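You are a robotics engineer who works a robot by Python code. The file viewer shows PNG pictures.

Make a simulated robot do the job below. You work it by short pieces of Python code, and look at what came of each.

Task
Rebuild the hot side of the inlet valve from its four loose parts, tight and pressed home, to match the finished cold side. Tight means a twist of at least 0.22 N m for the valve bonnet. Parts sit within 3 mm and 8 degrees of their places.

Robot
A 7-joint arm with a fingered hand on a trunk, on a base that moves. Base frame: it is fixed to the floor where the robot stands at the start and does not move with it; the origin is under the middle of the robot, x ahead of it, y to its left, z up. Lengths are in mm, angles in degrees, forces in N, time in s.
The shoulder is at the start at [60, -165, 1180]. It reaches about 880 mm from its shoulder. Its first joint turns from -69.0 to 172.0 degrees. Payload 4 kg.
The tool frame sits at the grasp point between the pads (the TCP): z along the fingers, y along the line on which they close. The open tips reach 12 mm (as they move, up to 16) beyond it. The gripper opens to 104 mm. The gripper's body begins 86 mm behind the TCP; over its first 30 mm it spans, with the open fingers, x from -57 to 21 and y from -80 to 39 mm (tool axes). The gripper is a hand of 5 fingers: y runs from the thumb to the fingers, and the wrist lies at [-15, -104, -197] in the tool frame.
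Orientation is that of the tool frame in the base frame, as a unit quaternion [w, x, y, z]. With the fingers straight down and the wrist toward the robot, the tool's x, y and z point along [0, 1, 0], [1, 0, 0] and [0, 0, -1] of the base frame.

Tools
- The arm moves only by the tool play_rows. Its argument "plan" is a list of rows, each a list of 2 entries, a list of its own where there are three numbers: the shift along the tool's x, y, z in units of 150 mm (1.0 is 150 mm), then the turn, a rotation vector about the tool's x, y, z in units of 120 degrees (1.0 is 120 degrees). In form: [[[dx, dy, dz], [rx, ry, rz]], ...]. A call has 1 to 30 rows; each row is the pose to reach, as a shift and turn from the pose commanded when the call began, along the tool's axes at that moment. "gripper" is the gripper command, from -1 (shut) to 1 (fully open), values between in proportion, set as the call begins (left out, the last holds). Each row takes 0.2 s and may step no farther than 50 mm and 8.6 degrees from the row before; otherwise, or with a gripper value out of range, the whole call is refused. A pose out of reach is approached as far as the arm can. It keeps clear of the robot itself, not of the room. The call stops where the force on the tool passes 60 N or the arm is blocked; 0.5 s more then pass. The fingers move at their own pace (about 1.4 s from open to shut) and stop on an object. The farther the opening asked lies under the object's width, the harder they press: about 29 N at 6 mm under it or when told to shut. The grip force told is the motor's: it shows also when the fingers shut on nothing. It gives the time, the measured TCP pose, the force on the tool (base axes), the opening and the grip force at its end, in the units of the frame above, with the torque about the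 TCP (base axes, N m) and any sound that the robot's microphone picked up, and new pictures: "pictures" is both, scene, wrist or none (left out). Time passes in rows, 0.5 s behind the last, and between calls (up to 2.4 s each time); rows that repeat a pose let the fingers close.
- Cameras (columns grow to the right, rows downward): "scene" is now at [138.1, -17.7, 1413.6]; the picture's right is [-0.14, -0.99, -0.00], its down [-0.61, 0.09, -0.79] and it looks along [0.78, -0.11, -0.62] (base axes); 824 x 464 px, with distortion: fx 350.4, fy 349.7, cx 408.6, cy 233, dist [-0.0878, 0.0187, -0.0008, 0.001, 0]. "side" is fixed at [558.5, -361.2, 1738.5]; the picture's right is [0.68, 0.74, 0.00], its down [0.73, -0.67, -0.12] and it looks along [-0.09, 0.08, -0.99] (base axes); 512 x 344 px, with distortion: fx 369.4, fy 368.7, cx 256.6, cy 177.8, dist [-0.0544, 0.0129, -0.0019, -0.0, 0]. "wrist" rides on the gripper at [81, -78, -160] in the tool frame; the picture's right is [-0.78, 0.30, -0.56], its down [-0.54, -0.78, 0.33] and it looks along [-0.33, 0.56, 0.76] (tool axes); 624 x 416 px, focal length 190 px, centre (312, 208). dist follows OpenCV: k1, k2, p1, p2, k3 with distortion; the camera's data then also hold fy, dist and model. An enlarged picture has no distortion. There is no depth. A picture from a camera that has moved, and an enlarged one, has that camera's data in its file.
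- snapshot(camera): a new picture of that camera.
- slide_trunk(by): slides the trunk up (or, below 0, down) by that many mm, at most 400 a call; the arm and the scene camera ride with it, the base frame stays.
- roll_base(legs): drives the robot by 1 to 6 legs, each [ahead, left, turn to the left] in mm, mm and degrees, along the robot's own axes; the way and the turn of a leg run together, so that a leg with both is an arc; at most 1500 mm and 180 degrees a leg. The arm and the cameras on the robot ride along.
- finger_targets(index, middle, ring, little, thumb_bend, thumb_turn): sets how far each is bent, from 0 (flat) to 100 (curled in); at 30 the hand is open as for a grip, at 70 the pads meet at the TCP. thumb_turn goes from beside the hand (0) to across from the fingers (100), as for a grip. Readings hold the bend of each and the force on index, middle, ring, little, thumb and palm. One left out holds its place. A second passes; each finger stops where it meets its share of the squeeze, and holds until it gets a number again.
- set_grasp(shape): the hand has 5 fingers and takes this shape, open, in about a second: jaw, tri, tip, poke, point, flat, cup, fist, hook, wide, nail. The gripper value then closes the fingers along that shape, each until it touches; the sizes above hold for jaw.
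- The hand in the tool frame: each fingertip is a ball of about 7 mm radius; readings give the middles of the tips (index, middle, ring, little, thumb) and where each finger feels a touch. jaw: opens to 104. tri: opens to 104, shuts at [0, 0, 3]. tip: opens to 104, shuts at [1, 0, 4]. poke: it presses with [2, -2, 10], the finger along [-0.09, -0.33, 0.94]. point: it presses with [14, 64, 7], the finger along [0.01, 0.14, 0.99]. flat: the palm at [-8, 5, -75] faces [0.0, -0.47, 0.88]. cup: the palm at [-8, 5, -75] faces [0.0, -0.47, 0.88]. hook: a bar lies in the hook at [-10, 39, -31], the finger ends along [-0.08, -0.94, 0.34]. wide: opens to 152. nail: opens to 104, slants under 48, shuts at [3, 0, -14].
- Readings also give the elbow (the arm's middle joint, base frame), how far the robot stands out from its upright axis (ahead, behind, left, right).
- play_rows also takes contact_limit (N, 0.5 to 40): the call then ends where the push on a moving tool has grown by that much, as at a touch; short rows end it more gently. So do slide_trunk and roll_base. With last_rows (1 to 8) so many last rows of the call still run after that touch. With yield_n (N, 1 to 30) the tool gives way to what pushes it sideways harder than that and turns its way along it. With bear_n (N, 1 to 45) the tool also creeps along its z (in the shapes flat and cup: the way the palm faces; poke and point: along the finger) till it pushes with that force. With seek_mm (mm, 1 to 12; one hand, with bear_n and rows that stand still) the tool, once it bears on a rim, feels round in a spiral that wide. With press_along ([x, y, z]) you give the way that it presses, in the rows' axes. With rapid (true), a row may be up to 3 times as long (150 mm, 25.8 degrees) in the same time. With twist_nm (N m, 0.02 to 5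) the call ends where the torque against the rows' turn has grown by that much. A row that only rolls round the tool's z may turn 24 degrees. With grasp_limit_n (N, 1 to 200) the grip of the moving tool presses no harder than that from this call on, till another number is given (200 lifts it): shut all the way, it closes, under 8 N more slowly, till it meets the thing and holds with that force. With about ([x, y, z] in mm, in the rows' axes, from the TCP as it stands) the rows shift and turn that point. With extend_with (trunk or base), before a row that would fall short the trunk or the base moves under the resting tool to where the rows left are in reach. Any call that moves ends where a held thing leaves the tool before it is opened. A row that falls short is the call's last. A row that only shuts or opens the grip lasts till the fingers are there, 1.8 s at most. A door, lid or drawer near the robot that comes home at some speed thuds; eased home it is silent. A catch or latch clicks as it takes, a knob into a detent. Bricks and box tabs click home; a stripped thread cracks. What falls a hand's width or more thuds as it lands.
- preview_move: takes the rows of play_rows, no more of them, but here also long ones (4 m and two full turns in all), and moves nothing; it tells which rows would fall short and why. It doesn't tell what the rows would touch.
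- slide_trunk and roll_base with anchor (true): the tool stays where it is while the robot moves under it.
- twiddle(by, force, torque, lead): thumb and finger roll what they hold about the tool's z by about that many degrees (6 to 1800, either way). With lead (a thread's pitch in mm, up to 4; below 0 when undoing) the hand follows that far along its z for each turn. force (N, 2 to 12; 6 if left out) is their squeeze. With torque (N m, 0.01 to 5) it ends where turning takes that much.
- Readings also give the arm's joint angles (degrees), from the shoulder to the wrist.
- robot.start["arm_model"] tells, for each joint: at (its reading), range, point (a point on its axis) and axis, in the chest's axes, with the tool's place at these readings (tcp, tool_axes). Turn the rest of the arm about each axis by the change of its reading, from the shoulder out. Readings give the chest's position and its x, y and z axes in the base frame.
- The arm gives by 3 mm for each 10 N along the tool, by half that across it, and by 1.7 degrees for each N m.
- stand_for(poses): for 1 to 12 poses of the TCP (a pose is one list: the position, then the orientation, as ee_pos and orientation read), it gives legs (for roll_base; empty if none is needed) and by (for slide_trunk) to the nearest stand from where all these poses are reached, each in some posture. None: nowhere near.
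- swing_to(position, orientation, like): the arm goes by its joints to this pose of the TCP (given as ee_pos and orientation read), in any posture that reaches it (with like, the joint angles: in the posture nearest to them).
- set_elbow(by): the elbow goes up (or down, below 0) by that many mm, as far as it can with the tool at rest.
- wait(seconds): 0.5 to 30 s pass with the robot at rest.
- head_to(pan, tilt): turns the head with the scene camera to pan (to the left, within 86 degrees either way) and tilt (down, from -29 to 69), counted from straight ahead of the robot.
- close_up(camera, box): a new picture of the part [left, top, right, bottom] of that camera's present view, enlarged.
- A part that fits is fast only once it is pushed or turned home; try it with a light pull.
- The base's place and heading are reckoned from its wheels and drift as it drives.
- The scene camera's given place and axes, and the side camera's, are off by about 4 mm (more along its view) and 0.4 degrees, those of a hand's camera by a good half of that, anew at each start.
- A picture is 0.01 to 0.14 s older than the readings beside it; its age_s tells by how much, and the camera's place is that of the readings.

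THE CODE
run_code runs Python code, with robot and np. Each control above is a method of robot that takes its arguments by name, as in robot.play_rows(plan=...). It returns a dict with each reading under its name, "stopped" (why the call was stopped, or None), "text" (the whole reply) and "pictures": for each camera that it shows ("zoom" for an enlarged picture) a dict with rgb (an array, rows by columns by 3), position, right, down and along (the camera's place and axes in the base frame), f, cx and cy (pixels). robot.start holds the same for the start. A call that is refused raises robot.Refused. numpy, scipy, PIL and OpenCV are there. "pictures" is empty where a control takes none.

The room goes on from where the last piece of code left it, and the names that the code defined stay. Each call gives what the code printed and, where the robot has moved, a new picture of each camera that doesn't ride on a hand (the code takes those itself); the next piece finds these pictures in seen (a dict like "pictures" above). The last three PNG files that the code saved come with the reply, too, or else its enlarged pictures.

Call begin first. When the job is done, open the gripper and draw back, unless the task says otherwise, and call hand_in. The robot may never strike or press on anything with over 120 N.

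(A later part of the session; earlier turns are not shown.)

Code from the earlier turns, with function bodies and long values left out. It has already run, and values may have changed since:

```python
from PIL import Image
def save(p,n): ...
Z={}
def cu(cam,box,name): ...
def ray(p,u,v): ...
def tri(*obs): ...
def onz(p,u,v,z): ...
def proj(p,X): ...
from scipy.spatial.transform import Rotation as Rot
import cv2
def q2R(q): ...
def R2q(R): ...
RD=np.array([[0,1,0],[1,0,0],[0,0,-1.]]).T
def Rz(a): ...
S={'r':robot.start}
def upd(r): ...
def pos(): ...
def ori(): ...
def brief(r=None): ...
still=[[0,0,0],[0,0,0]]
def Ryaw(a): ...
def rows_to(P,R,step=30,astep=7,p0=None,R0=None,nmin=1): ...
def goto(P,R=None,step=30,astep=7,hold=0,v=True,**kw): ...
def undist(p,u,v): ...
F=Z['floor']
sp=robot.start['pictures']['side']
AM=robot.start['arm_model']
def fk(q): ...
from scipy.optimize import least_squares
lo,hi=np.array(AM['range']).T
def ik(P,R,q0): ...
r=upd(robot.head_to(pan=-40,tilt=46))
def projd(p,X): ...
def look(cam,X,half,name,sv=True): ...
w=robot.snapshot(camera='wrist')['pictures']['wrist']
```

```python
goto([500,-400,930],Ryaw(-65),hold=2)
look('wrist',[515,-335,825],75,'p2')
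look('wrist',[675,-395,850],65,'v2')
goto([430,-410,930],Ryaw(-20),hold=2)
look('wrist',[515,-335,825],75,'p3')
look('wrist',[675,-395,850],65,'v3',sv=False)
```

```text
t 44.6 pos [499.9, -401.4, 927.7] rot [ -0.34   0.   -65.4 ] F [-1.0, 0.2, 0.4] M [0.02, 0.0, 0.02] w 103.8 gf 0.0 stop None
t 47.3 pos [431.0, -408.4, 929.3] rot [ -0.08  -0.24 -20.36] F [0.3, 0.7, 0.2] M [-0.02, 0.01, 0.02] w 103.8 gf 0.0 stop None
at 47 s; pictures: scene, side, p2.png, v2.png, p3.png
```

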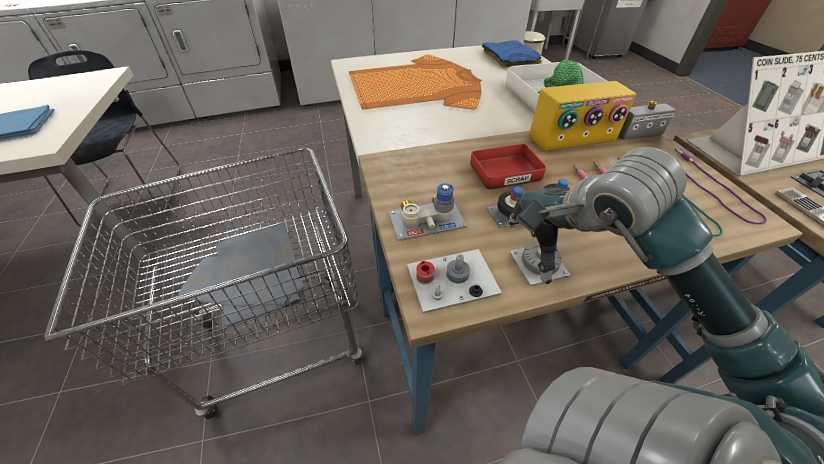

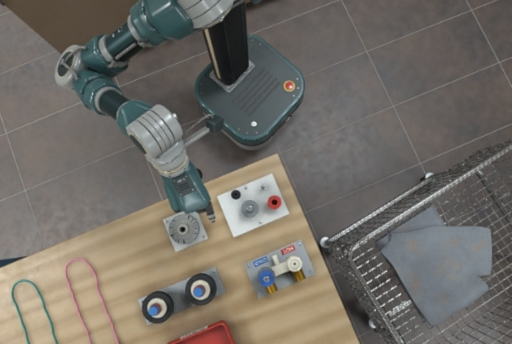

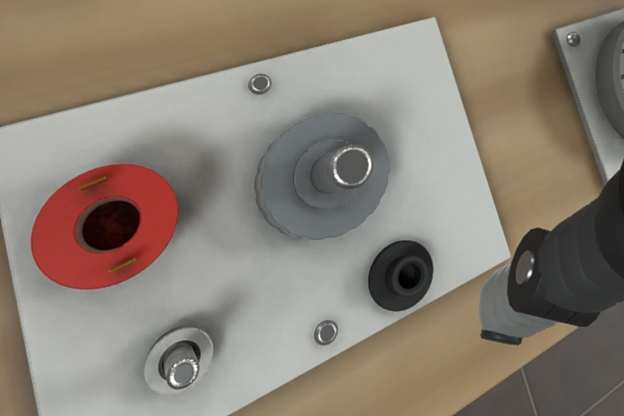

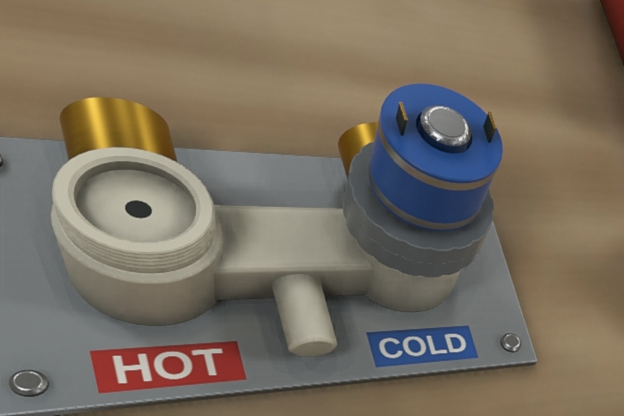

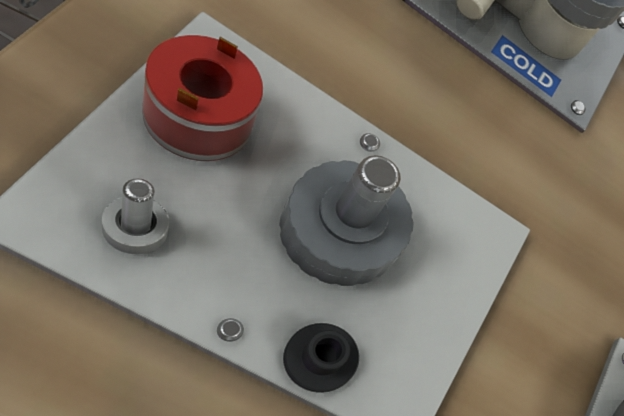

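```python
goto([520,-380,960],Ryaw(-20))
goto([670,-400,950],Ryaw(-20),hold=2)
look('wrist',[675,-395,850],65,'v4')
look('wrist',[515,-335,825],75,'p4')
goto([680,-420,950],Ryaw(-80),hold=2)
look('wrist',[675,-395,850],65,'v5')
look('wrist',[515,-335,825],75,'p5',sv=False)
```

```text
t 49.2 pos [518.8, -379.7, 958.3] rot [ -0.16   0.   -20.2 ] F [-0.1, 0.3, -0.5] M [0.03, -0.02, 0.0] w 103.8 gf 0.1 stop None
t 50.9 pos [668.8, -397.5, 947.2] rot [ -0.08   0.08 -20.2 ] F [-0.3, 0.4, 0.0] M [0.01, -0.02, 0.05] w 103.8 gf 0.0 stop None
t 53.3 pos [682.0, -419.2, 948.3] rot [ -0.09   0.09 -80.02] F [-0.2, 0.5, 0.1] M [0.01, 0.0, 0.0] w 103.8 gf 0.0 stop None
at 53 s; pictures: scene, side, v4.png, p4.png, v5.png
```

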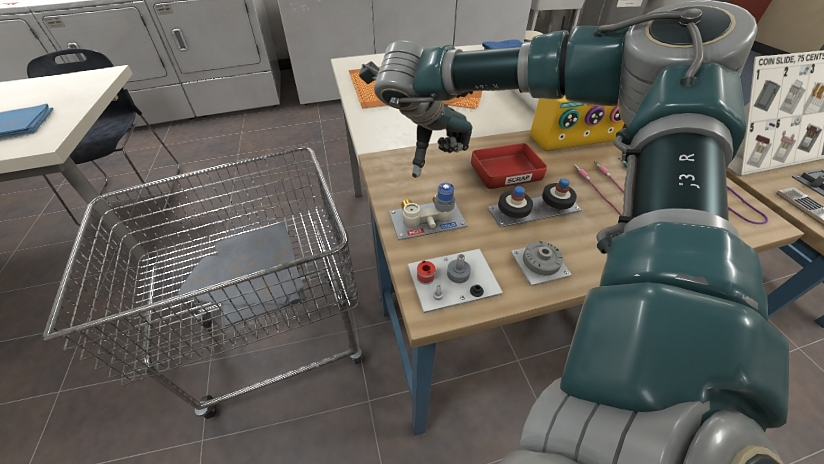

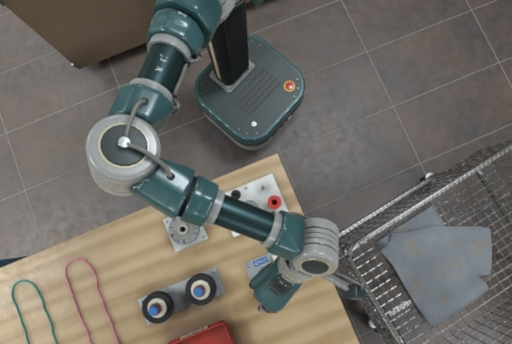

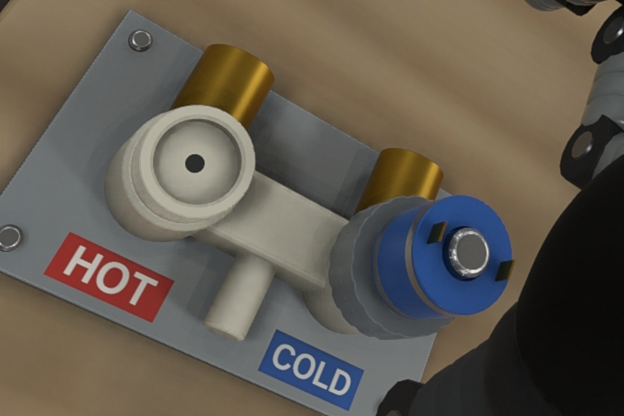

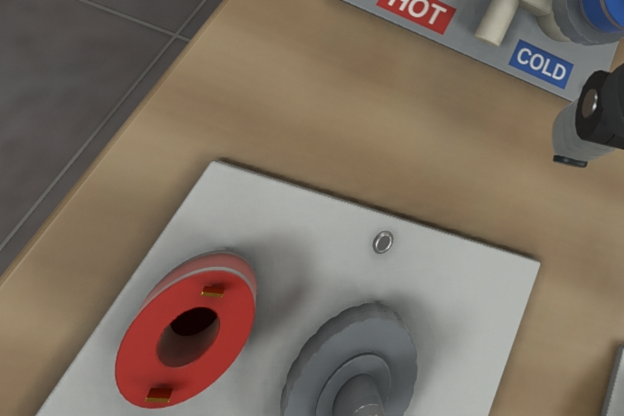

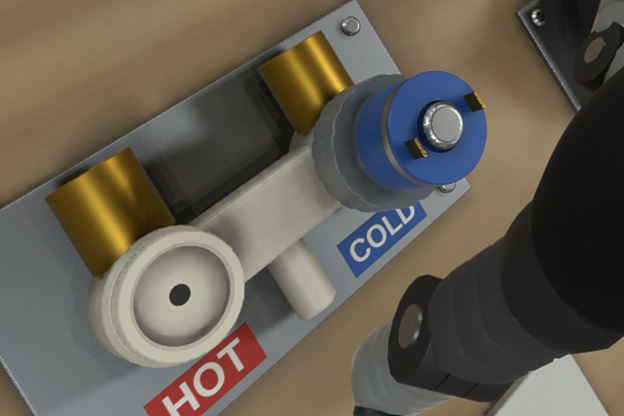

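```python
OBS={'p1':dict(pl=(135,245),bo=(387,196),sf=(364,102),sn=(225,356),di=(328,372),co=(202,90),TR=(528,175),s3=(574,18)),
'p2':dict(pl=(183,373),bo=(351,165),sf=(260,83),sn=(326,332),di=(411,275),co=(107,224),TR=(435,17)),
'p3':dict(pl=(138,189),bo=(379,172),sf=(370,141),sn=(231,328),di=(329,349),co=(206,78),TR=(530,231),s3=(579,106)),
'p4':dict(sf=(383,242),TR=(540,262),co=(188,336)),
'v1':dict(ho=(190,144),cd=(491,217),s1=(110,60)),
'v2':dict(ho=(138,209),cd=(447,122),s2=(29,381),s3=(511,341)),
'v4':dict(ho=(195,163),cd=(468,250),s1=(140,40),s2=(8,237)),
'v5':dict(ho=(180,294),cd=(444,124))}
def adj(p,he,dp=np.zeros(6)):
    # hand-eye correction (tool axes) and pose correction (base axes, about tcp)
    R=p['R'];q=dict(p)
    Rc=R@Rot.from_rotvec(he[3:],degrees=True).as_matrix()@R.T
    Rp=Rot.from_rotvec(dp[3:],degrees=True).as_matrix()
    q['position']=p['tcp']+Rp@(p['position']+R@he[:3]-p['tcp'])+dp[:3]
    for k in ['right','down','along']: q[k]=Rp@Rc@p[k]
    return q
def bundle(OBS,sp=0.5,sr=0.1):
    names=sorted({k for o in OBS.values() for k in o}); 
    names=[n for n in names if sum(n in o for o in OBS.values())>1]
    pk={v:tuple(Z[v]['tcp']) for v in OBS}; ps=sorted(set(pk.values()))
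    X0=np.array([tri(*[(Z[v],*o[n]) for v,o in OBS.items() if n in o])[0] for n in names])
    def f(x):
        he=x[:6];dp=x[6:6+6*len(ps)].reshape(-1,6);X=x[6+6*len(ps):].reshape(-1,3)
        res=[he[:3]/2.2,he[3:]/0.25,(dp[:,:3]/sp).ravel(),(dp[:,3:]/sr).ravel()]
        for v,o in OBS.items():
            q=adj(Z[v],he,dp[ps.index(pk[v])])
            for n in o:
                if n in names: res.append((proj(q,X[names.index(n)])-o[n])/1.0)
        return np.concatenate(res)
    s=least_squares(f,np.r_[np.zeros(6+6*len(ps)),X0.ravel()])
    x=s.x; C=np.linalg.inv(s.jac.T@s.jac); sd=np.sqrt(np.diag(C))
    he=x[:6];dp=x[6:6+6*len(ps)].reshape(-1,6);X=x[6+6*len(ps):].reshape(-1,3)
    print('he',he,sd[:6]);print(dp);print('rms px',np.sqrt(np.mean(s.fun[6+6*len(ps):]**2)))
    for i,n in enumerate(names): print(n,X[i],sd[6+6*len(ps)+3*i:][:3])
    return he,{v:adj(Z[v],he,dp[ps.index(pk[v])]) for v in OBS},dict(zip(names,X))
HE,ZA,PT=bundle(OBS)
```

```text
he [-2.11  5.49  0.05 -0.23 -0.18 -0.09] [0.99 0.89 2.2  0.16 0.18 0.13]
[[-0.    0.33 -0.09  0.05 -0.    0.01]
 [-0.36 -0.32 -0.39 -0.06  0.05  0.05]
 [ 0.21 -0.15  0.01 -0.02  0.02 -0.05]
 [ 0.13  0.03  0.52  0.02 -0.01  0.01]
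 [ 0.02  0.11 -0.04  0.   -0.01 -0.01]]
rms px 0.48624957926320467
TR [ 545.23 -431.26  808.86] [0.66 0.77 2.51]
bo [ 521.17 -352.89  861.91] [0.67 0.68 2.44]
cd [ 665.66 -432.17  893.12] [0.65 0.65 2.39]
co [ 550.85 -297.63  838.09] [0.7  0.71 2.38]
di [ 470.51 -354.6   822.31] [0.68 0.73 2.56]
ho [ 690.47 -363.57  845.01] [0.72 0.69 2.44]
pl [ 503.41 -289.9   841.53] [0.72 0.73 2.47]
s1 [ 737.88 -347.11  810.94] [1.11 0.85 2.77]
s2 [ 669.04 -322.11  810.81] [0.87 0.77 2.79]
s3 [ 622.42 -451.61  810.03] [0.99 1.07 2.85]
sf [ 563.25 -356.53  812.02] [0.68 0.7  2.46]
sn [ 475.04 -324.35  811.68] [0.71 0.73 2.58]
at 53 s; pictures: none, as the robot has not moved
```

```python
def circ(c,z,r,n=72):
    t=np.linspace(0,2*np.pi,n,endpoint=False); return np.c_[c[0]+r*np.cos(t),c[1]+r*np.sin(t),np.full(n,z)]
def projN(p,X):
    d=np.atleast_2d(X)-p['position'];z=d@p['along']
    return np.c_[p['cx']+p['f']*(d@p['right'])/z,p['cy']+p['f']*(d@p['down'])/z]
def crop(p,X,half,out=500,circles=(),pts=()):
    c=proj(p,X); z=(np.array(X)-p['position'])@p['along']; h=half*p['f']/z; s=out/(2*h)
    M=np.array([[s,0,out/2-s*c[0]],[0,s,out/2-s*c[1]]])
    im=cv2.warpAffine(np.ascontiguousarray(p['rgb']).astype(np.uint8),M,(out,out),flags=cv2.INTER_CUBIC)
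    for P in circles:
        for u in projN(p,P)*s+M[:,2]: cv2.circle(im,(int(u[0]*8),int(u[1]*8)),8,(0,255,0),-1,cv2.LINE_AA,3)
    for P in pts:
        u=proj(p,P)*s+M[:,2]; cv2.drawMarker(im,(int(round(u[0])),int(round(u[1]))),(255,0,255),cv2.MARKER_CROSS,12,1)
    return im
def sheet(ims,name,cols=3):
    while len(ims)%cols: ims=ims+[np.zeros_like(ims[0])]
    Image.fromarray(np.vstack([np.hstack(ims[i:i+cols]) for i in range(0,len(ims),cols)])).save(name)
d=PT['di'];h=PT['ho'];pl=PT['pl']
cs=[circ(d,d[2],6.5,24),circ(d,d[2],4,16),circ(d,812,12,36)]
cp_=[circ(pl,pl[2]-.5,3.3,12),circ(pl,816,9,24),circ(pl,816,5,16)]
ch=[circ(h,850,16,36),circ(h,850,12.5,36),circ(h,845,12.5,36)]
sheet([crop(ZA[v],d-[0,0,5],20,circles=cs) for v in ['p1','p2','p3']]+[crop(ZA[v],pl-[0,0,15],22,circles=cp_) for v in ['p1','p2','p3']],'a.png')
sheet([crop(ZA[v],h,28,circles=ch) for v in ['v1','v2','v4','v5']],'b.png',2)
```

```text
at 53 s; pictures: a.png, b.png
```

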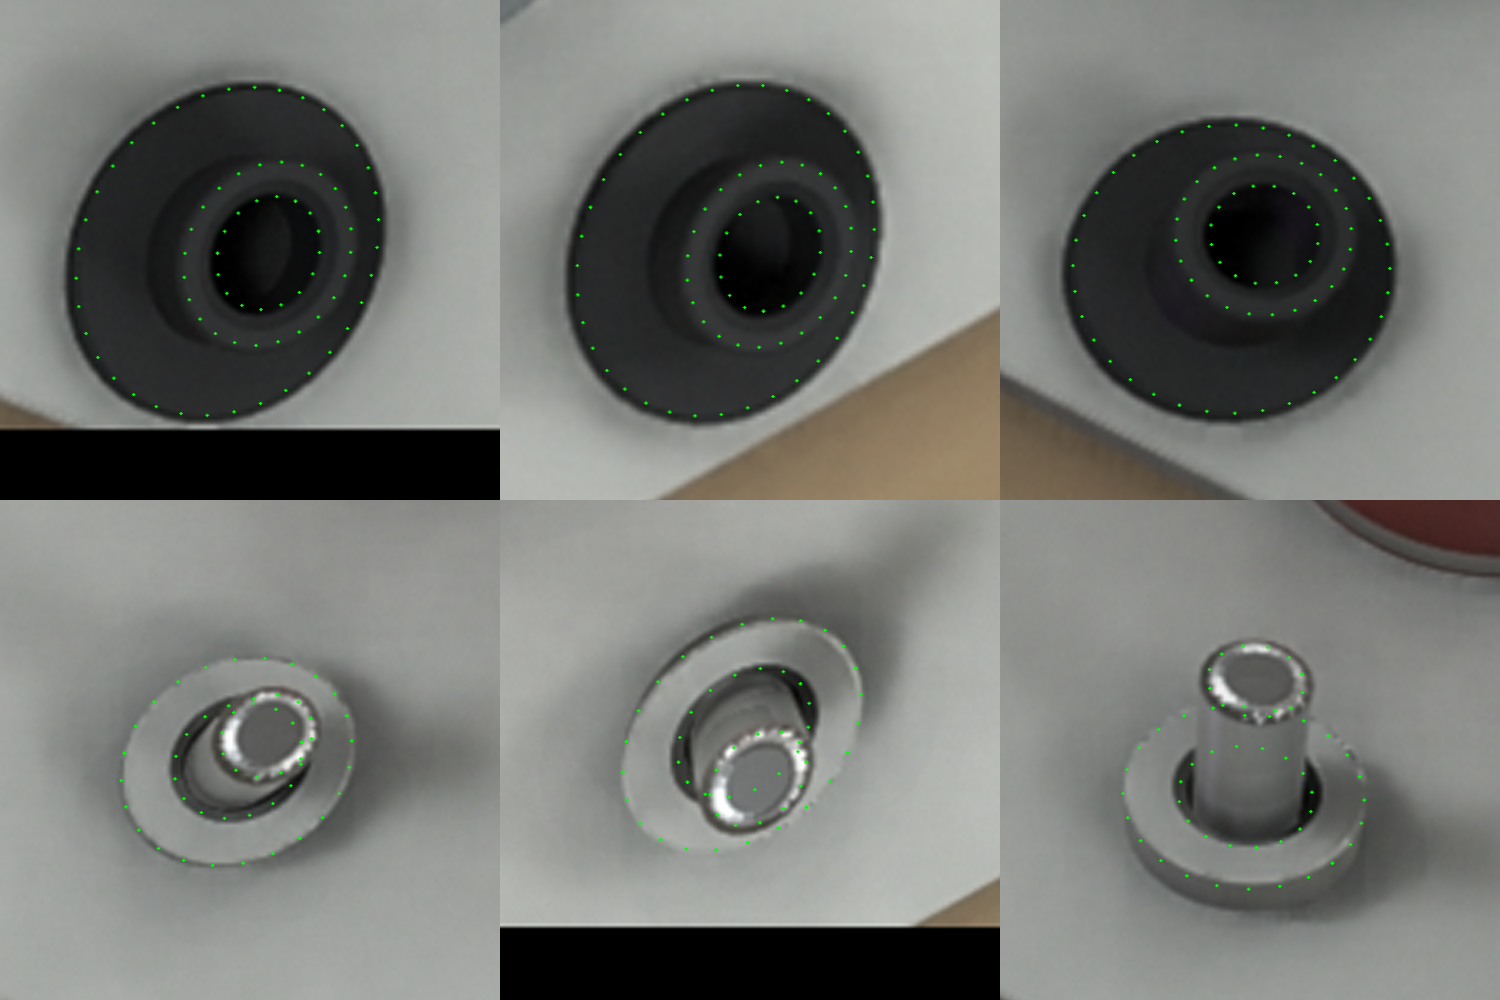

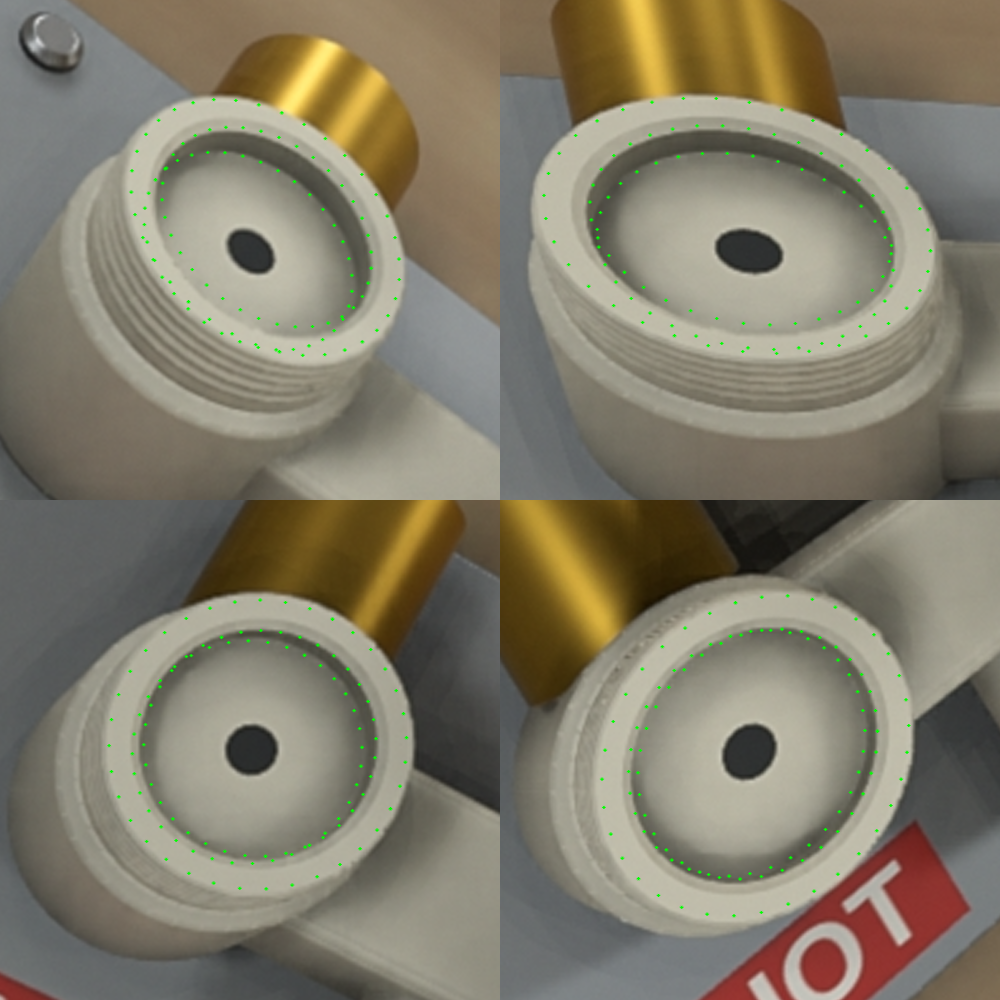

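```python
def gv(w): return w/52-1
goto([520,-370,950],Ryaw(-20),gripper=gv(30))
goto([470.5,-354.6,880],Ryaw(-20),hold=2)
def tipsW(r=None):
    r=r or S['r']; return np.array(r['ee_pos'])+np.array(r['fingertips'])@q2R(r['orientation']).T
def ballc(p,c,r=7,n=24):
    d=c-p['position'];d/=np.linalg.norm(d);a=np.cross(d,[0.3,0.1,1]);a/=np.linalg.norm(a);b=np.cross(d,a)
    t=np.linspace(0,2*np.pi,n,endpoint=False);return c+r*(np.outer(np.cos(t),a)+np.outer(np.sin(t),b))
q=look('wrist',pos()-[0,0,15],45,'t1',sv=False); T=tipsW(); print(S['r']['fingertips'])
qa=adj(q,HE)
sheet([crop(x,pos()-[0,0,5],42,out=700,circles=[ballc(x,T[0]),ballc(x,T[4])]) for x in [q,qa]],'a.png',2)
q=look('scene',pos()-[0,0,25],55,'t2')
```

```text
t 55.6 pos [520.9, -369.8, 949.7] rot [ -0.16  -0.49 -19.95] F [-0.8, 0.2, -0.6] M [0.01, 0.04, 0.02] w 29.0 gf 0.0 stop None
t 56.9 pos [469.2, -355.9, 880.3] rot [ -0.24  -0.24 -20.2 ] F [-0.3, -0.1, 0.0] M [-0.02, -0.04, 0.01] w 29.2 gf 0.1 stop None
[[0.4, 22.3, 5.1], [-9.5, -2.9, -46.6], [-24.6, -6.9, -56.0], [-36.9, -8.0, -62.2], [-0.5, -23.2, 3.1]]
at 57 s; pictures: scene, side, a.png, t2.png
```

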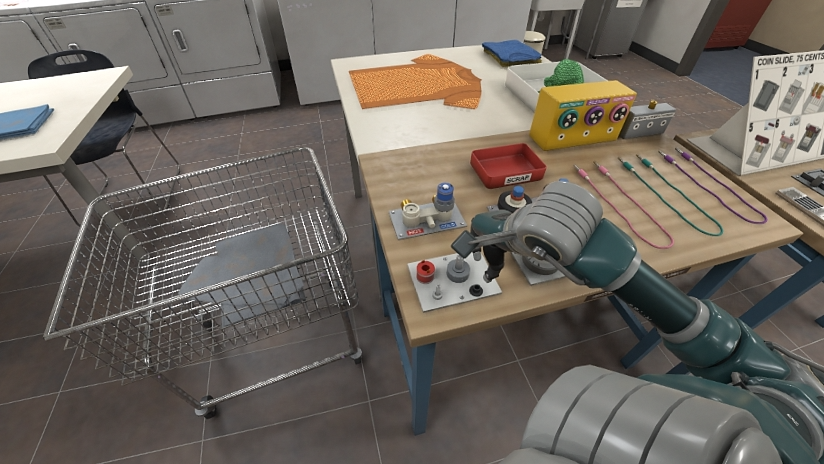

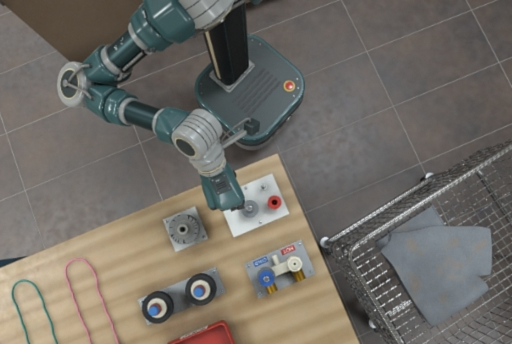

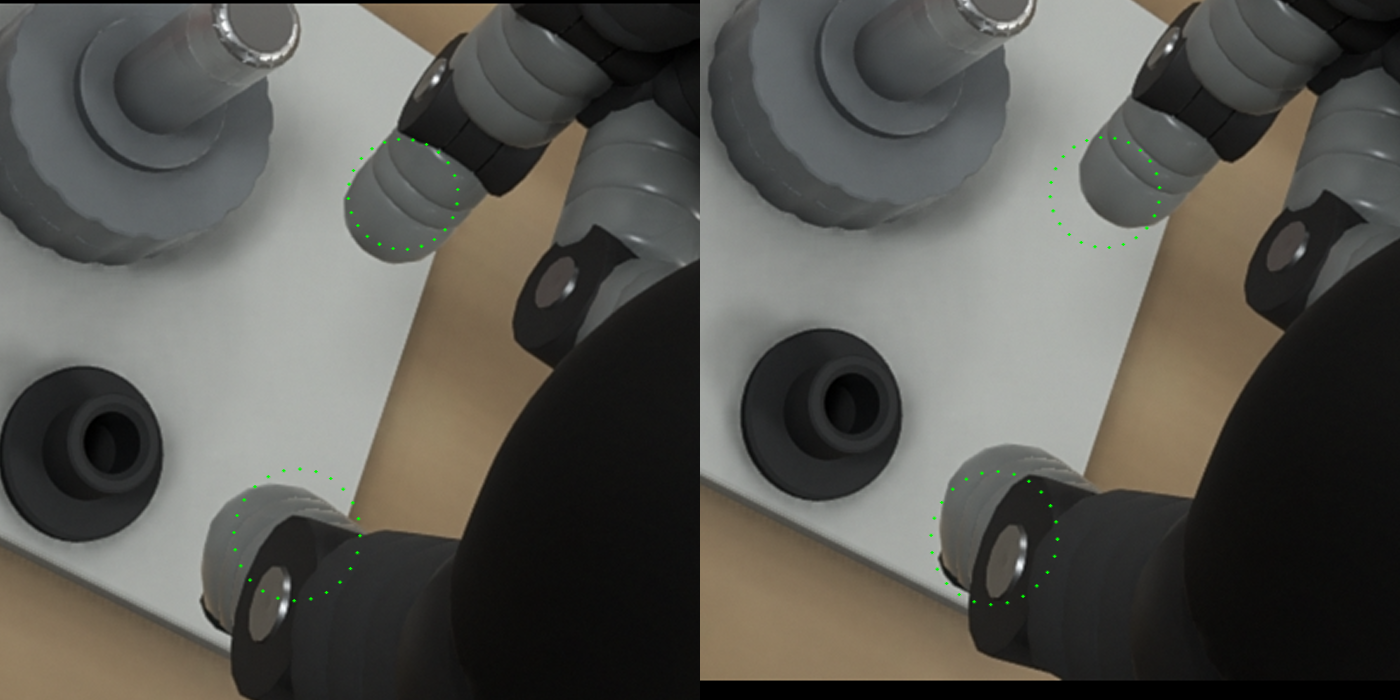

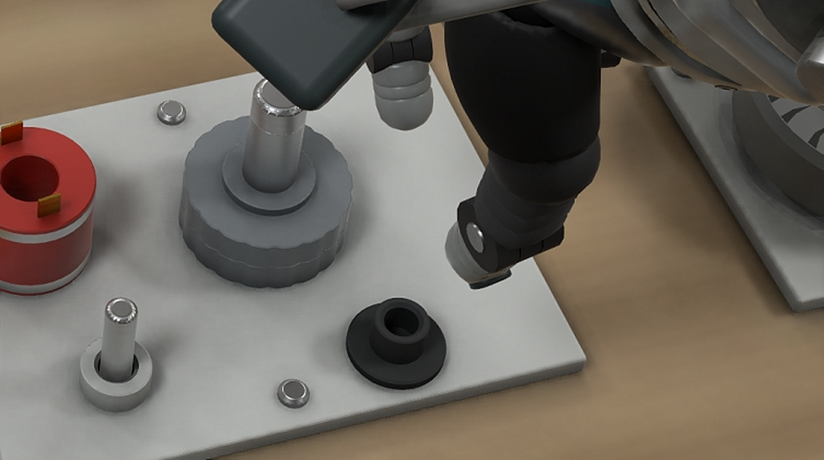

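```python
goto([470.5,-354.6,900],Ryaw(-50))
r=upd(robot.set_grasp(shape='tri'))
goto([470.5,-354.6,900],Ryaw(-50),gripper=gv(24),hold=6)
goto([470.5,-354.6,850],Ryaw(-50),hold=2,step=15)
q=look('wrist',pos()-[0,0,15],40,'t3',sv=False); T=tipsW(); print(S['r']['fingertips'], S['r']['joint angles'])
sheet([crop(x,pos()-[0,0,10],40,out=700,circles=[ballc(x,T[i]) for i in (0,1,4)]+[circ(d,d[2],7,24),circ(d,812,12.5,36)]) for x in [q,adj(q,HE)]],'a.png',2)
q=look('scene',pos()-[0,0,15],45,'t4')
```

```text
t 58.3 pos [472.4, -355.6, 900.6] rot [  0.     0.   -50.27] F [0.4, -0.6, -0.4] M [0.0, 0.01, 0.0] w 29.2 gf 0.0 stop None
t 62.3 pos [472.3, -355.7, 900.6] rot [ -0.08   0.08 -50.23] F [0.3, 0.0, -0.5] M [0.02, -0.02, -0.01] w 23.7 gf 0.2 stop None
t 63.6 pos [470.3, -354.0, 848.5] rot [ -0.08  -0.08 -50.01] F [0.5, 0.3, -1.1] M [-0.04, -0.02, 0.02] w 23.7 gf 0.1 stop None
[[8.4, 19.8, 3.6], [-9.8, 18.6, 3.8], [-24.6, -6.9, -56.0], [-35.4, -7.5, -61.6], [0.7, -18.7, 3.4]] [-38.9, 62.2, 29.8, 142.1, -150.3, 97.1, -96.2]
at 64 s; pictures: scene, side, a.png, t4.png
```

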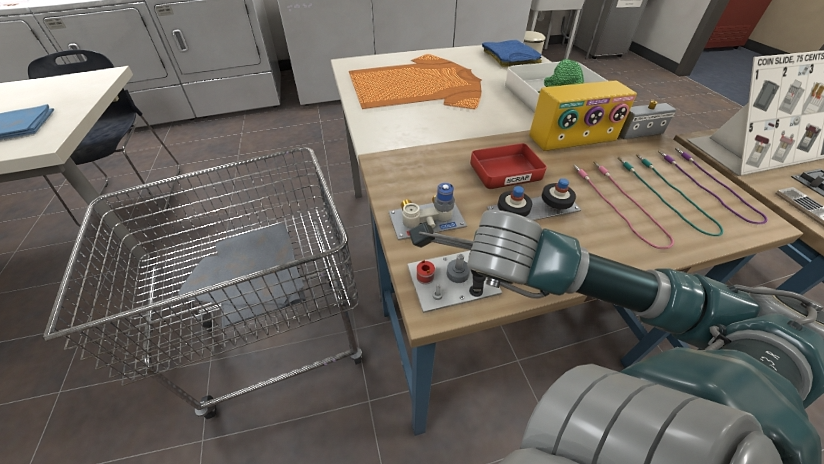

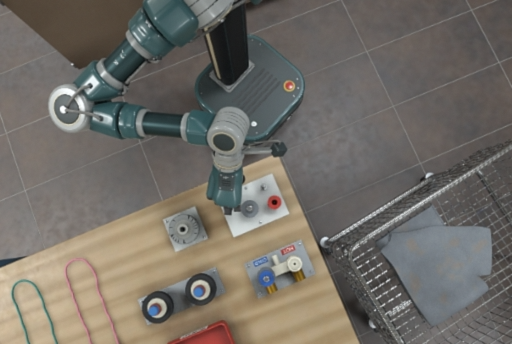

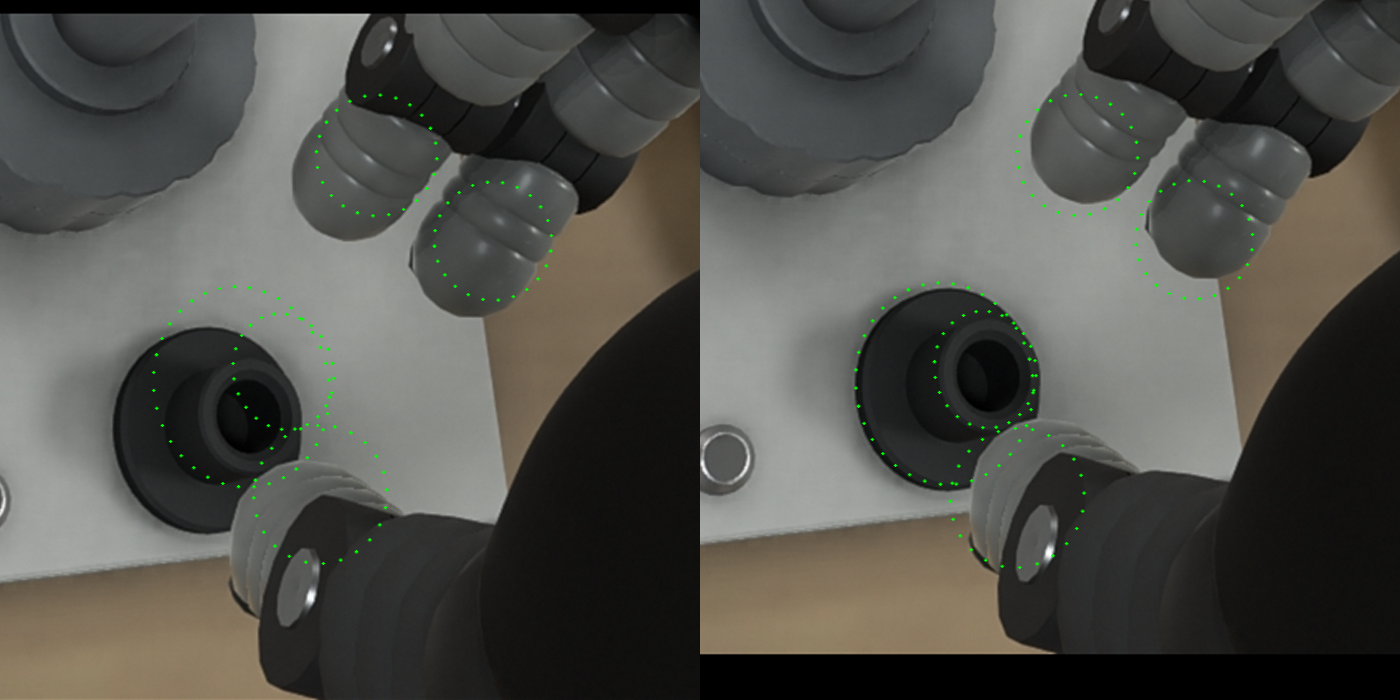

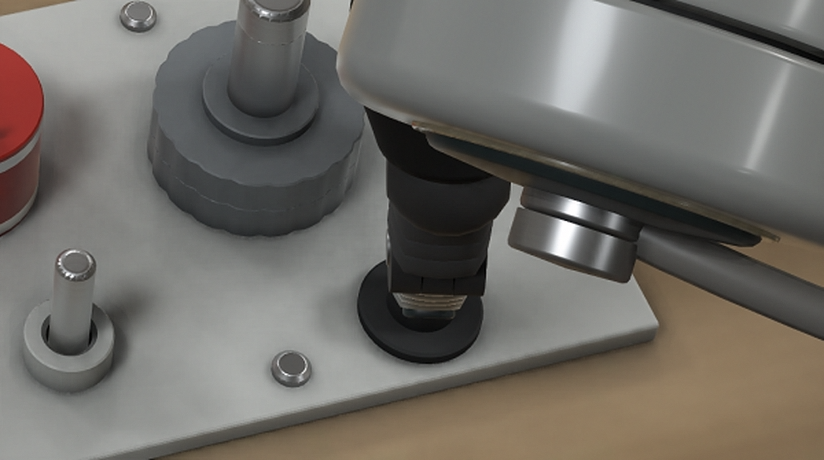

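```python
def brief(r=None):
    r=r or S['r']
    R=q2R(r['orientation']); e=Rot.from_matrix(R@RD.T).as_rotvec(degrees=True)
    print('t',r['t'],'pos',r['ee_pos'],'rot',e,'F',r.get('mean force',r['wrist_force']),'M',r['moment'],'w',r['width'],'gf',r['grasp_force'],'ff',r['finger forces'],'elb',r['elbow'][2],'stop',r['stopped'])
HE2=HE+np.array([0,-0.5,2.3,0,0,0])
goto([470.5,-354.6,827],Ryaw(-50),hold=2,step=8,contact_limit=3)
q=look('wrist',pos()-[0,0,5],35,'t5',sv=False); T=tipsW()
dz=np.array([0,0,-2.3])
x=adj(q,HE2); i1=crop(x,pos()-[0,0,5],35,out=700,circles=[ballc(x,T[i]) for i in (0,1,4)]+[circ(d,d[2]-2.3,7,24),circ(d,809.7,12.5,36)])
sheet([i1],'a.png',1)
print(T)
```

```text
t 65.1 pos [470.7, -355.1, 825.8] rot [ -0.08   0.08 -50.23] F [0.19, -0.22, -0.16] M [0.02, 0.03, -0.02] w 23.7 gf 0.1 ff [0.0, 0.0, 0.0, 0.1, 0.1, 0.1] elb 1001.2 stop None
[[ 489.82 -364.95  822.17]
 [ 475.06 -375.67  822.01]
 [ 447.48 -365.5   881.85]
 [ 438.81 -371.94  887.47]
 [ 459.27 -340.28  822.41]]
at 65 s; pictures: scene, side, a.png
```

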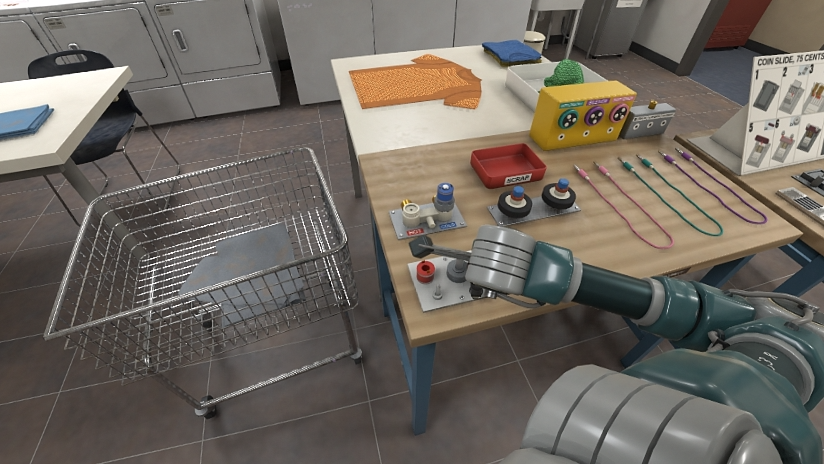

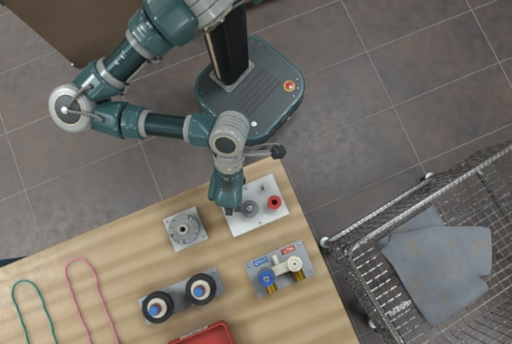

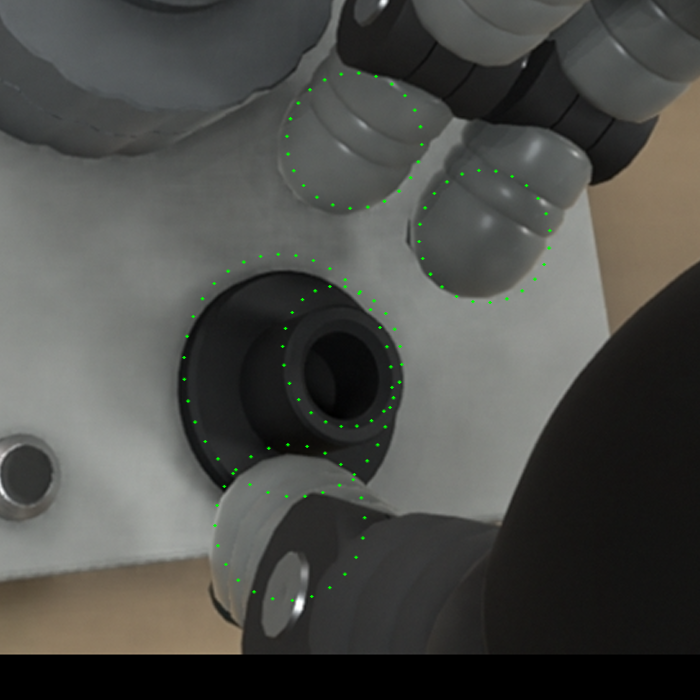

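```python
from scipy.ndimage import map_coordinates, gaussian_filter
def sample(p,X,sig=0.6):
    uv=projN(p,X.reshape(-1,3)); im=gaussian_filter(np.asarray(p['rgb'],float),(sig,sig,0))
    return np.stack([map_coordinates(im[...,k],[uv[:,1],uv[:,0]],order=1,mode='constant') for k in range(3)],-1).reshape(X.shape[:-1]+(3,))
def fitc(p,c0,z,r,win=2.0,arc=(0,360),fixr=False,it=3,sign=0):
    c=np.array(c0[:2],float)
    for k in range(it):
        t=np.radians(np.arange(arc[0],arc[1],4)); rr=r+np.arange(-win,win+.01,.05)
        X=np.stack([c[0]+np.outer(np.cos(t),rr),c[1]+np.outer(np.sin(t),rr),np.full((len(t),len(rr)),z)],-1)
        I=sample(p,X); G=np.gradient(I,axis=1)
        g=np.linalg.norm(G,axis=2) if sign==0 else sign*G.sum(2)
        g=gaussian_filter(g,(0,2)); j=g.argmax(1); P=X[np.arange(len(t)),j,:2]
        f=(lambda x: np.linalg.norm(P-x[:2],axis=1)-(r if fixr else x[2]))
        s=least_squares(f,np.r_[c,r],loss='cauchy',f_scale=0.15); c=s.x[:2]
        if not fixr: r=s.x[2]
        win=max(0.7,win*.6)
    return np.r_[c,z],r,float(np.mean(np.abs(s.fun)<.25))
def top(p,c,z,half=20,out=500,circles=(),pts=(),gain=1.0):
    # base x up, base y left
    a=(np.arange(out)-out/2)*2*half/out
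    X=np.stack([c[0]-a[:,None]+0*a[None],c[1]-a[None]+0*a[:,None],np.full((out,out),z)],-1)
    im=np.ascontiguousarray((255*(np.clip(sample(p,X,0.3),0,255)/255)**(1/gain)).astype(np.uint8))
    s=out/2/half
    def px(P): return (out/2-(P[1]-c[1])*s,out/2-(P[0]-c[0])*s)
    for cc,r in circles:
        for P in circ(cc,z,r,36): u=px(P); cv2.circle(im,(int(u[0]*8),int(u[1]*8)),8,(0,255,0),-1,cv2.LINE_AA,3)
    for P in pts: u=px(P); cv2.drawMarker(im,(int(round(u[0])),int(round(u[1]))),(255,0,255),cv2.MARKER_CROSS,14,1)
    return im
def intool(X,p=None):
    return (p['R'].T@(np.array(X)-p['tcp'])) if p else ori().T@(np.array(X)-pos())
ims=[]
for n in ['t3','t5']:
    x=adj(Z[n],HE2)
    c,r_,qq=fitc(x,[469,-354],820,4.3,win=1.5,sign=1); print(n,c,r_,qq,intool(c,x))
    c2,r2,qq=fitc(x,[469,-354],808.5,12.5,win=2,sign=1); print(n,c2,r2,qq,intool(c2,x))
    ims+=[top(x,c,820,circles=[(c,r_),(c,7)],gain=1.8),top(x,c2,808.5,circles=[(c2,r2)],gain=1.8)]
sheet(ims,'a.png',2)
```

```text
t3 [ 469.34 -354.15  820.  ] 4.339294258890896 1.0 [-0.81 -0.55 28.5 ]
t3 [ 469.15 -354.95  808.5 ] 12.94711829793221 0.6222222222222222 [-1.47 -0.09 40.  ]
t5 [ 468.84 -353.5   820.  ] 4.371368641022506 1.0 [-0.4  -2.41  5.8 ]
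t5 [ 468.45 -354.28  808.5 ] 13.102490602255054 0.6666666666666666 [-1.17 -2.05 17.3 ]
at 65 s; pictures: a.png
```

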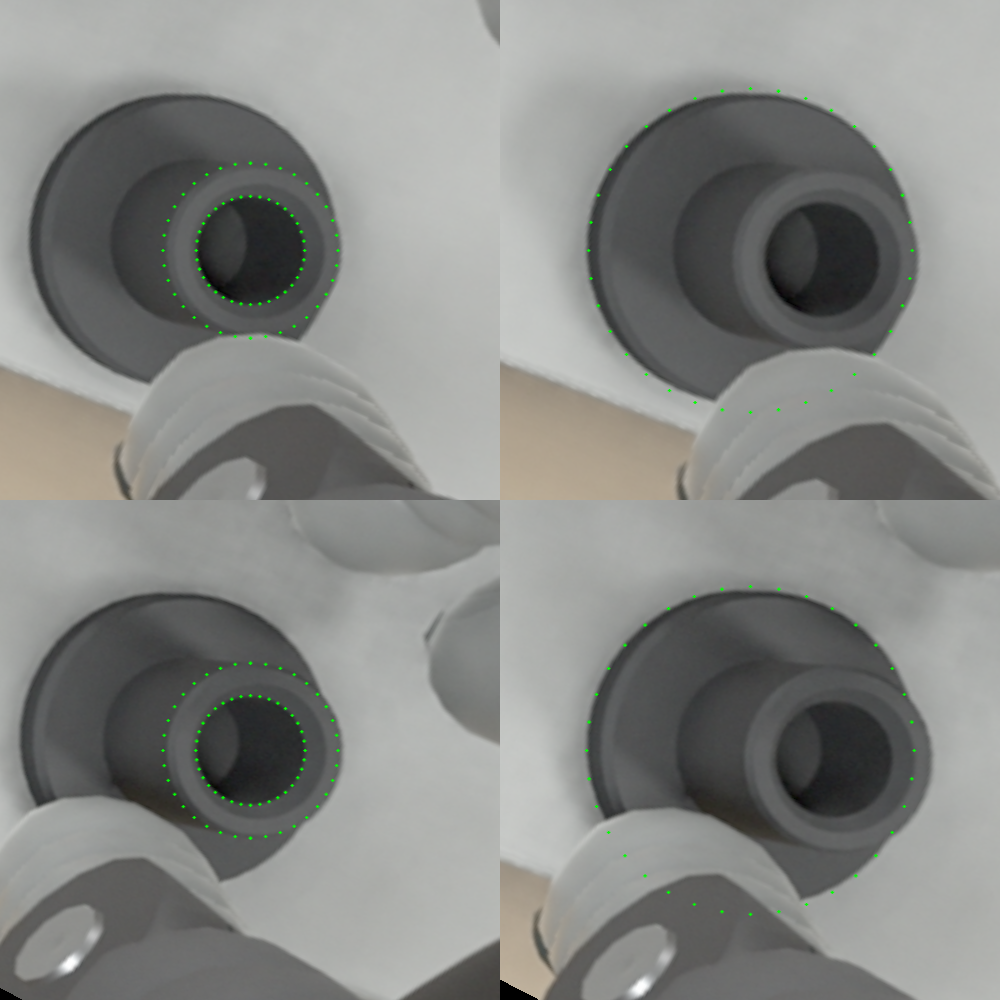

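```python
def rel(dt,**kw):
    return goto(S['cp']+S['cR']@np.array(dt,float),**kw)
rel([-0.5,-2.6,0],hold=2)
keep=S['cp'].copy()
r=rel([0,0,14],step=1,contact_limit=2)
print(r['text'])
q=look('wrist',pos()-[0,0,5],35,'t6')
```

```text
t 65.8 pos [468.9, -352.8, 826.1] rot [ -0.08   0.08 -50.23] F [-0.08, -0.17, -0.02] M [-0.02, -0.01, -0.01] w 23.7 gf 0.0 ff [0.0, 0.0, 0.1, 0.0, 0.0, 0.0] elb 1001.9 stop None
t 68.4 pos [467.5, -353.2, 817.8] rot [  0.08  -0.08 -50.01] F [0.2, -0.4, 1.5] M [-0.06, -0.03, 0.02] w 24.0 gf 0.1 ff [0.8, 0.4, 0.0, 0.0, 0.0, 0.0] elb 1001.4 stop stopped in row 11: the force on the tool changed by as much as was asked; the commanded pose now lies on the row's line, as far along as the tool got
t: 68.4
ee_pos: [467.5, -353.2, 817.8]
orientation: [0.0, 0.94, 0.342, 0.001]
wrist_force: [0.2, -0.4, 1.5]
moment: [-0.06, -0.03, 0.02]
width: 24.0
grasp_force: 0.1
shape: tri
bend: [61.0, 61.0, 95.0, 96.0, 61.0, 100.0]
finger forces: [0.8, 0.4, 0.0, 0.0, 0.0, 0.0]
fingertips: [[8.4, 19.8, 3.6], [-9.8, 18.6, 3.8], [-24.6, -6.9, -56.0], [-35.4, -7.5, -61.6], [0.7, -18.7, 3.4]]
touch: [[10.0, 19.9, 12.1], [-13.6, 17.0, 12.0], -, -, -]
joint angles: [-40.4, 61.2, 24.5, 140.2, -155.7, 92.7, -94.2]
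elbow: [125.6, -463.0, 1001.4]
joints allow a turn about the tool's z of: [280.0, -60.0]
trunk travel left (down, up): [-625.0, 285.0]
robot x, y, heading: [111.9, 5.0, 5.1]
stands out: [365.0, 240.0, 240.0, 551.0]
chest position: [114.6, 0.9, 1130.4]
chest axes: [[0.9962, 0.0875, -0.0003], [-0.0875, 0.9962, 0.0035], [0.0006, -0.0034, 1.0]]
head pan, tilt: [-39.9, 46.0]
stopped in row 11: the force on the tool changed by as much as was asked; the commanded pose now lies on the row's line, as far along as the tool got
at 68 s; pictures: scene, side, t6.png
```

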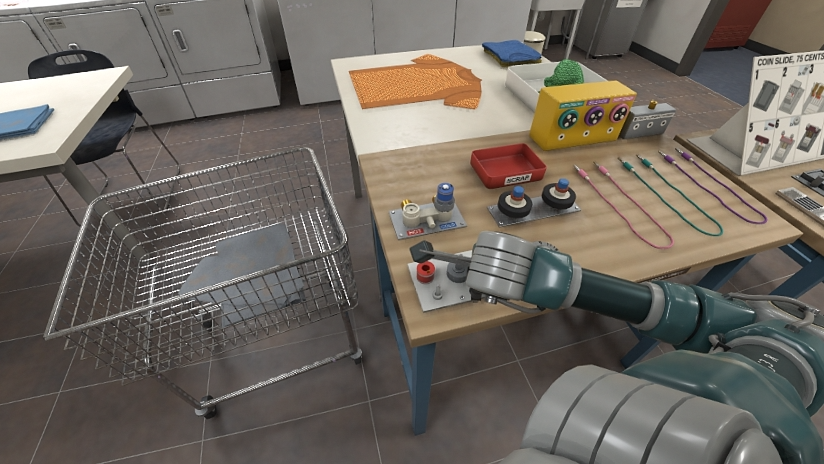

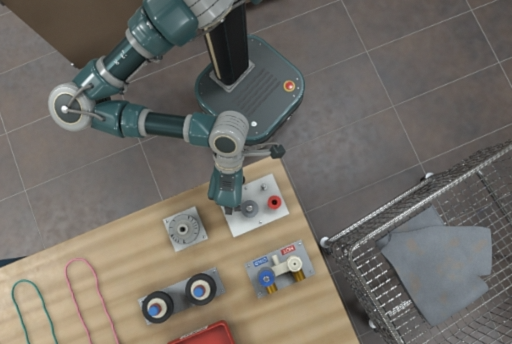

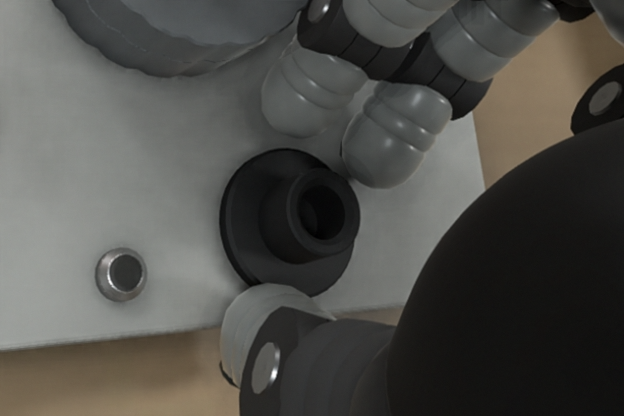

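```python
rel([0,0,-3.8],hold=2)
q=look('wrist',pos()-[0,0,5],35,'t7',sv=False); x=adj(q,HE2)
c,r_,qq=fitc(x,[469,-354],819.2,4.3,win=1.5,sign=1); print(c,r_,qq,intool(c,x))
r=upd(robot.play_rows(plan=[still]*8,gripper=-1,grasp_limit_n=5)); brief(); print(r['fingertips'],r.get('touch'))
q=look('wrist',pos()-[0,0,5],35,'t8'); x=adj(q,HE2)
c,r_,qq=fitc(x,c,819.2,4.3,win=1.5,sign=1); print(c,r_,qq,intool(c,x))
```

```text
t 69.1 pos [468.6, -352.9, 821.9] rot [  0.08  -0.08 -50.12] F [0.17, -0.56, -0.01] M [0.02, 0.0, 0.0] w 24.0 gf 0.1 ff [0.0, 0.1, 0.1, 0.1, 0.0, 0.0] elb 1000.8 stop None
[ 468.19 -354.02  819.2 ] 4.407190098853956 0.8666666666666667 [-1.03  0.59  2.7 ]
t 71.5 pos [468.4, -352.4, 822.3] rot [  0.     0.   -50.12] F [0.01, 0.12, 0.85] M [0.0, 0.0, 0.01] w 3.9 gf 5.3 ff [2.8, 3.5, 0.0, 0.1, 5.0, 0.0] elb 1000.8 stop None
[[9.1, 8.9, 3.3], [-9.8, 8.8, 4.1], [-25.2, -5.1, -64.4], [-36.5, -6.4, -69.0], [0.2, -11.5, 2.8]] [[5.3, 6.3, 4.8], [-5.8, 5.0, 6.1], None, None, [-0.5, -5.0, 2.6]]
[ 467.87 -354.35  819.2 ] 5.265429063738519 0.5 [-1.65  1.16  3.1 ]
at 72 s; pictures: scene, side, t8.png
```

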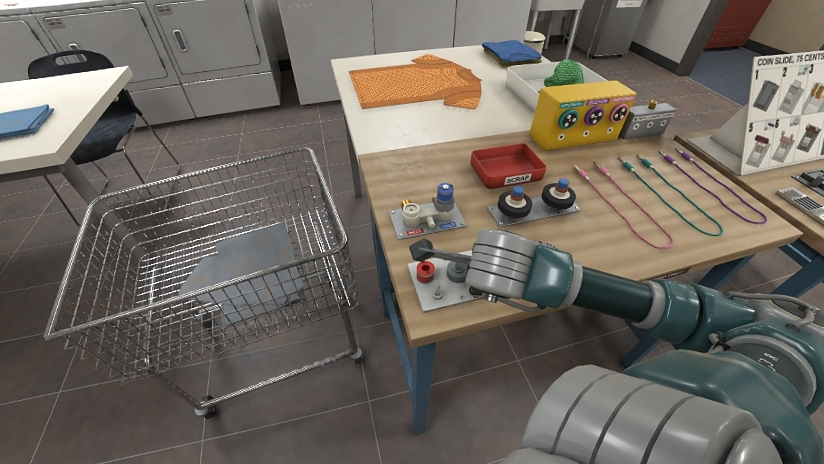

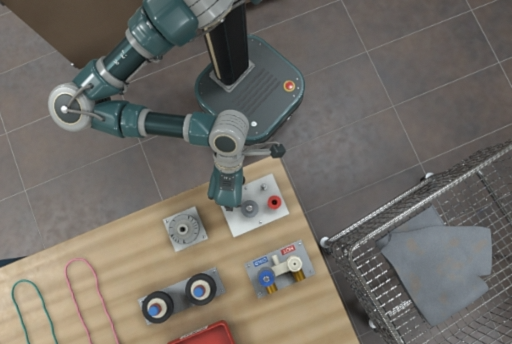

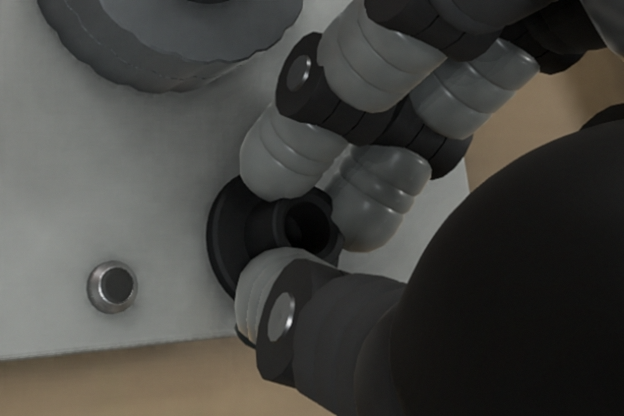

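```python
rel([0,0,-30],step=6,hold=1)
print(S['r']['fingertips'],S['r'].get('touch'))
q=look('wrist',pos()-[0,0,5],25,'t9',sv=False)
def cropT(p,Xt,half,out=500,circT=(),gain=1.0):
    # circles given in the tool frame (centre xyz, r)
    cs=[circ(c,c[2],r,36)@p['R'].T+p['tcp'] for c,r in circT]
    q=dict(p); q['rgb']=(255*(np.asarray(p['rgb'],float)/255)**(1/gain)).astype(np.uint8)
    return crop(q,p['tcp']+p['R']@np.array(Xt,float),half,out,circles=cs)
cT=[((-0.8,0.9,2.3),6.8),((-0.8,0.9,3.3),4.3),((-0.8,0.9,12.6),12.5),((-0.8,0.9,15.3),12.5)]
sheet([cropT(adj(Z[n],HE2),[0,0,8],20,500,cT,1.9) for n in ['t7','t8','t9']],'a.png')
q=look('scene',pos()-[0,0,5],35,'t10')
```

```text
t 73.0 pos [467.9, -353.1, 850.2] rot [  0.17   0.   -50.12] F [-0.7, 0.4, -0.5] M [0.02, 0.05, 0.02] w 4.1 gf 5.3 ff [2.0, 2.7, 0.0, 0.1, 4.6, 0.0] elb 1005.6 stop None
[[9.1, 8.9, 3.3], [-9.8, 8.8, 4.1], [-25.2, -5.1, -64.4], [-36.5, -6.4, -69.0], [0.2, -11.5, 2.8]] [[4.9, 5.2, 3.7], [-6.4, 5.1, 4.1], None, None, [-0.7, -4.7, 2.6]]
at 73 s; pictures: scene, side, a.png, t10.png
```

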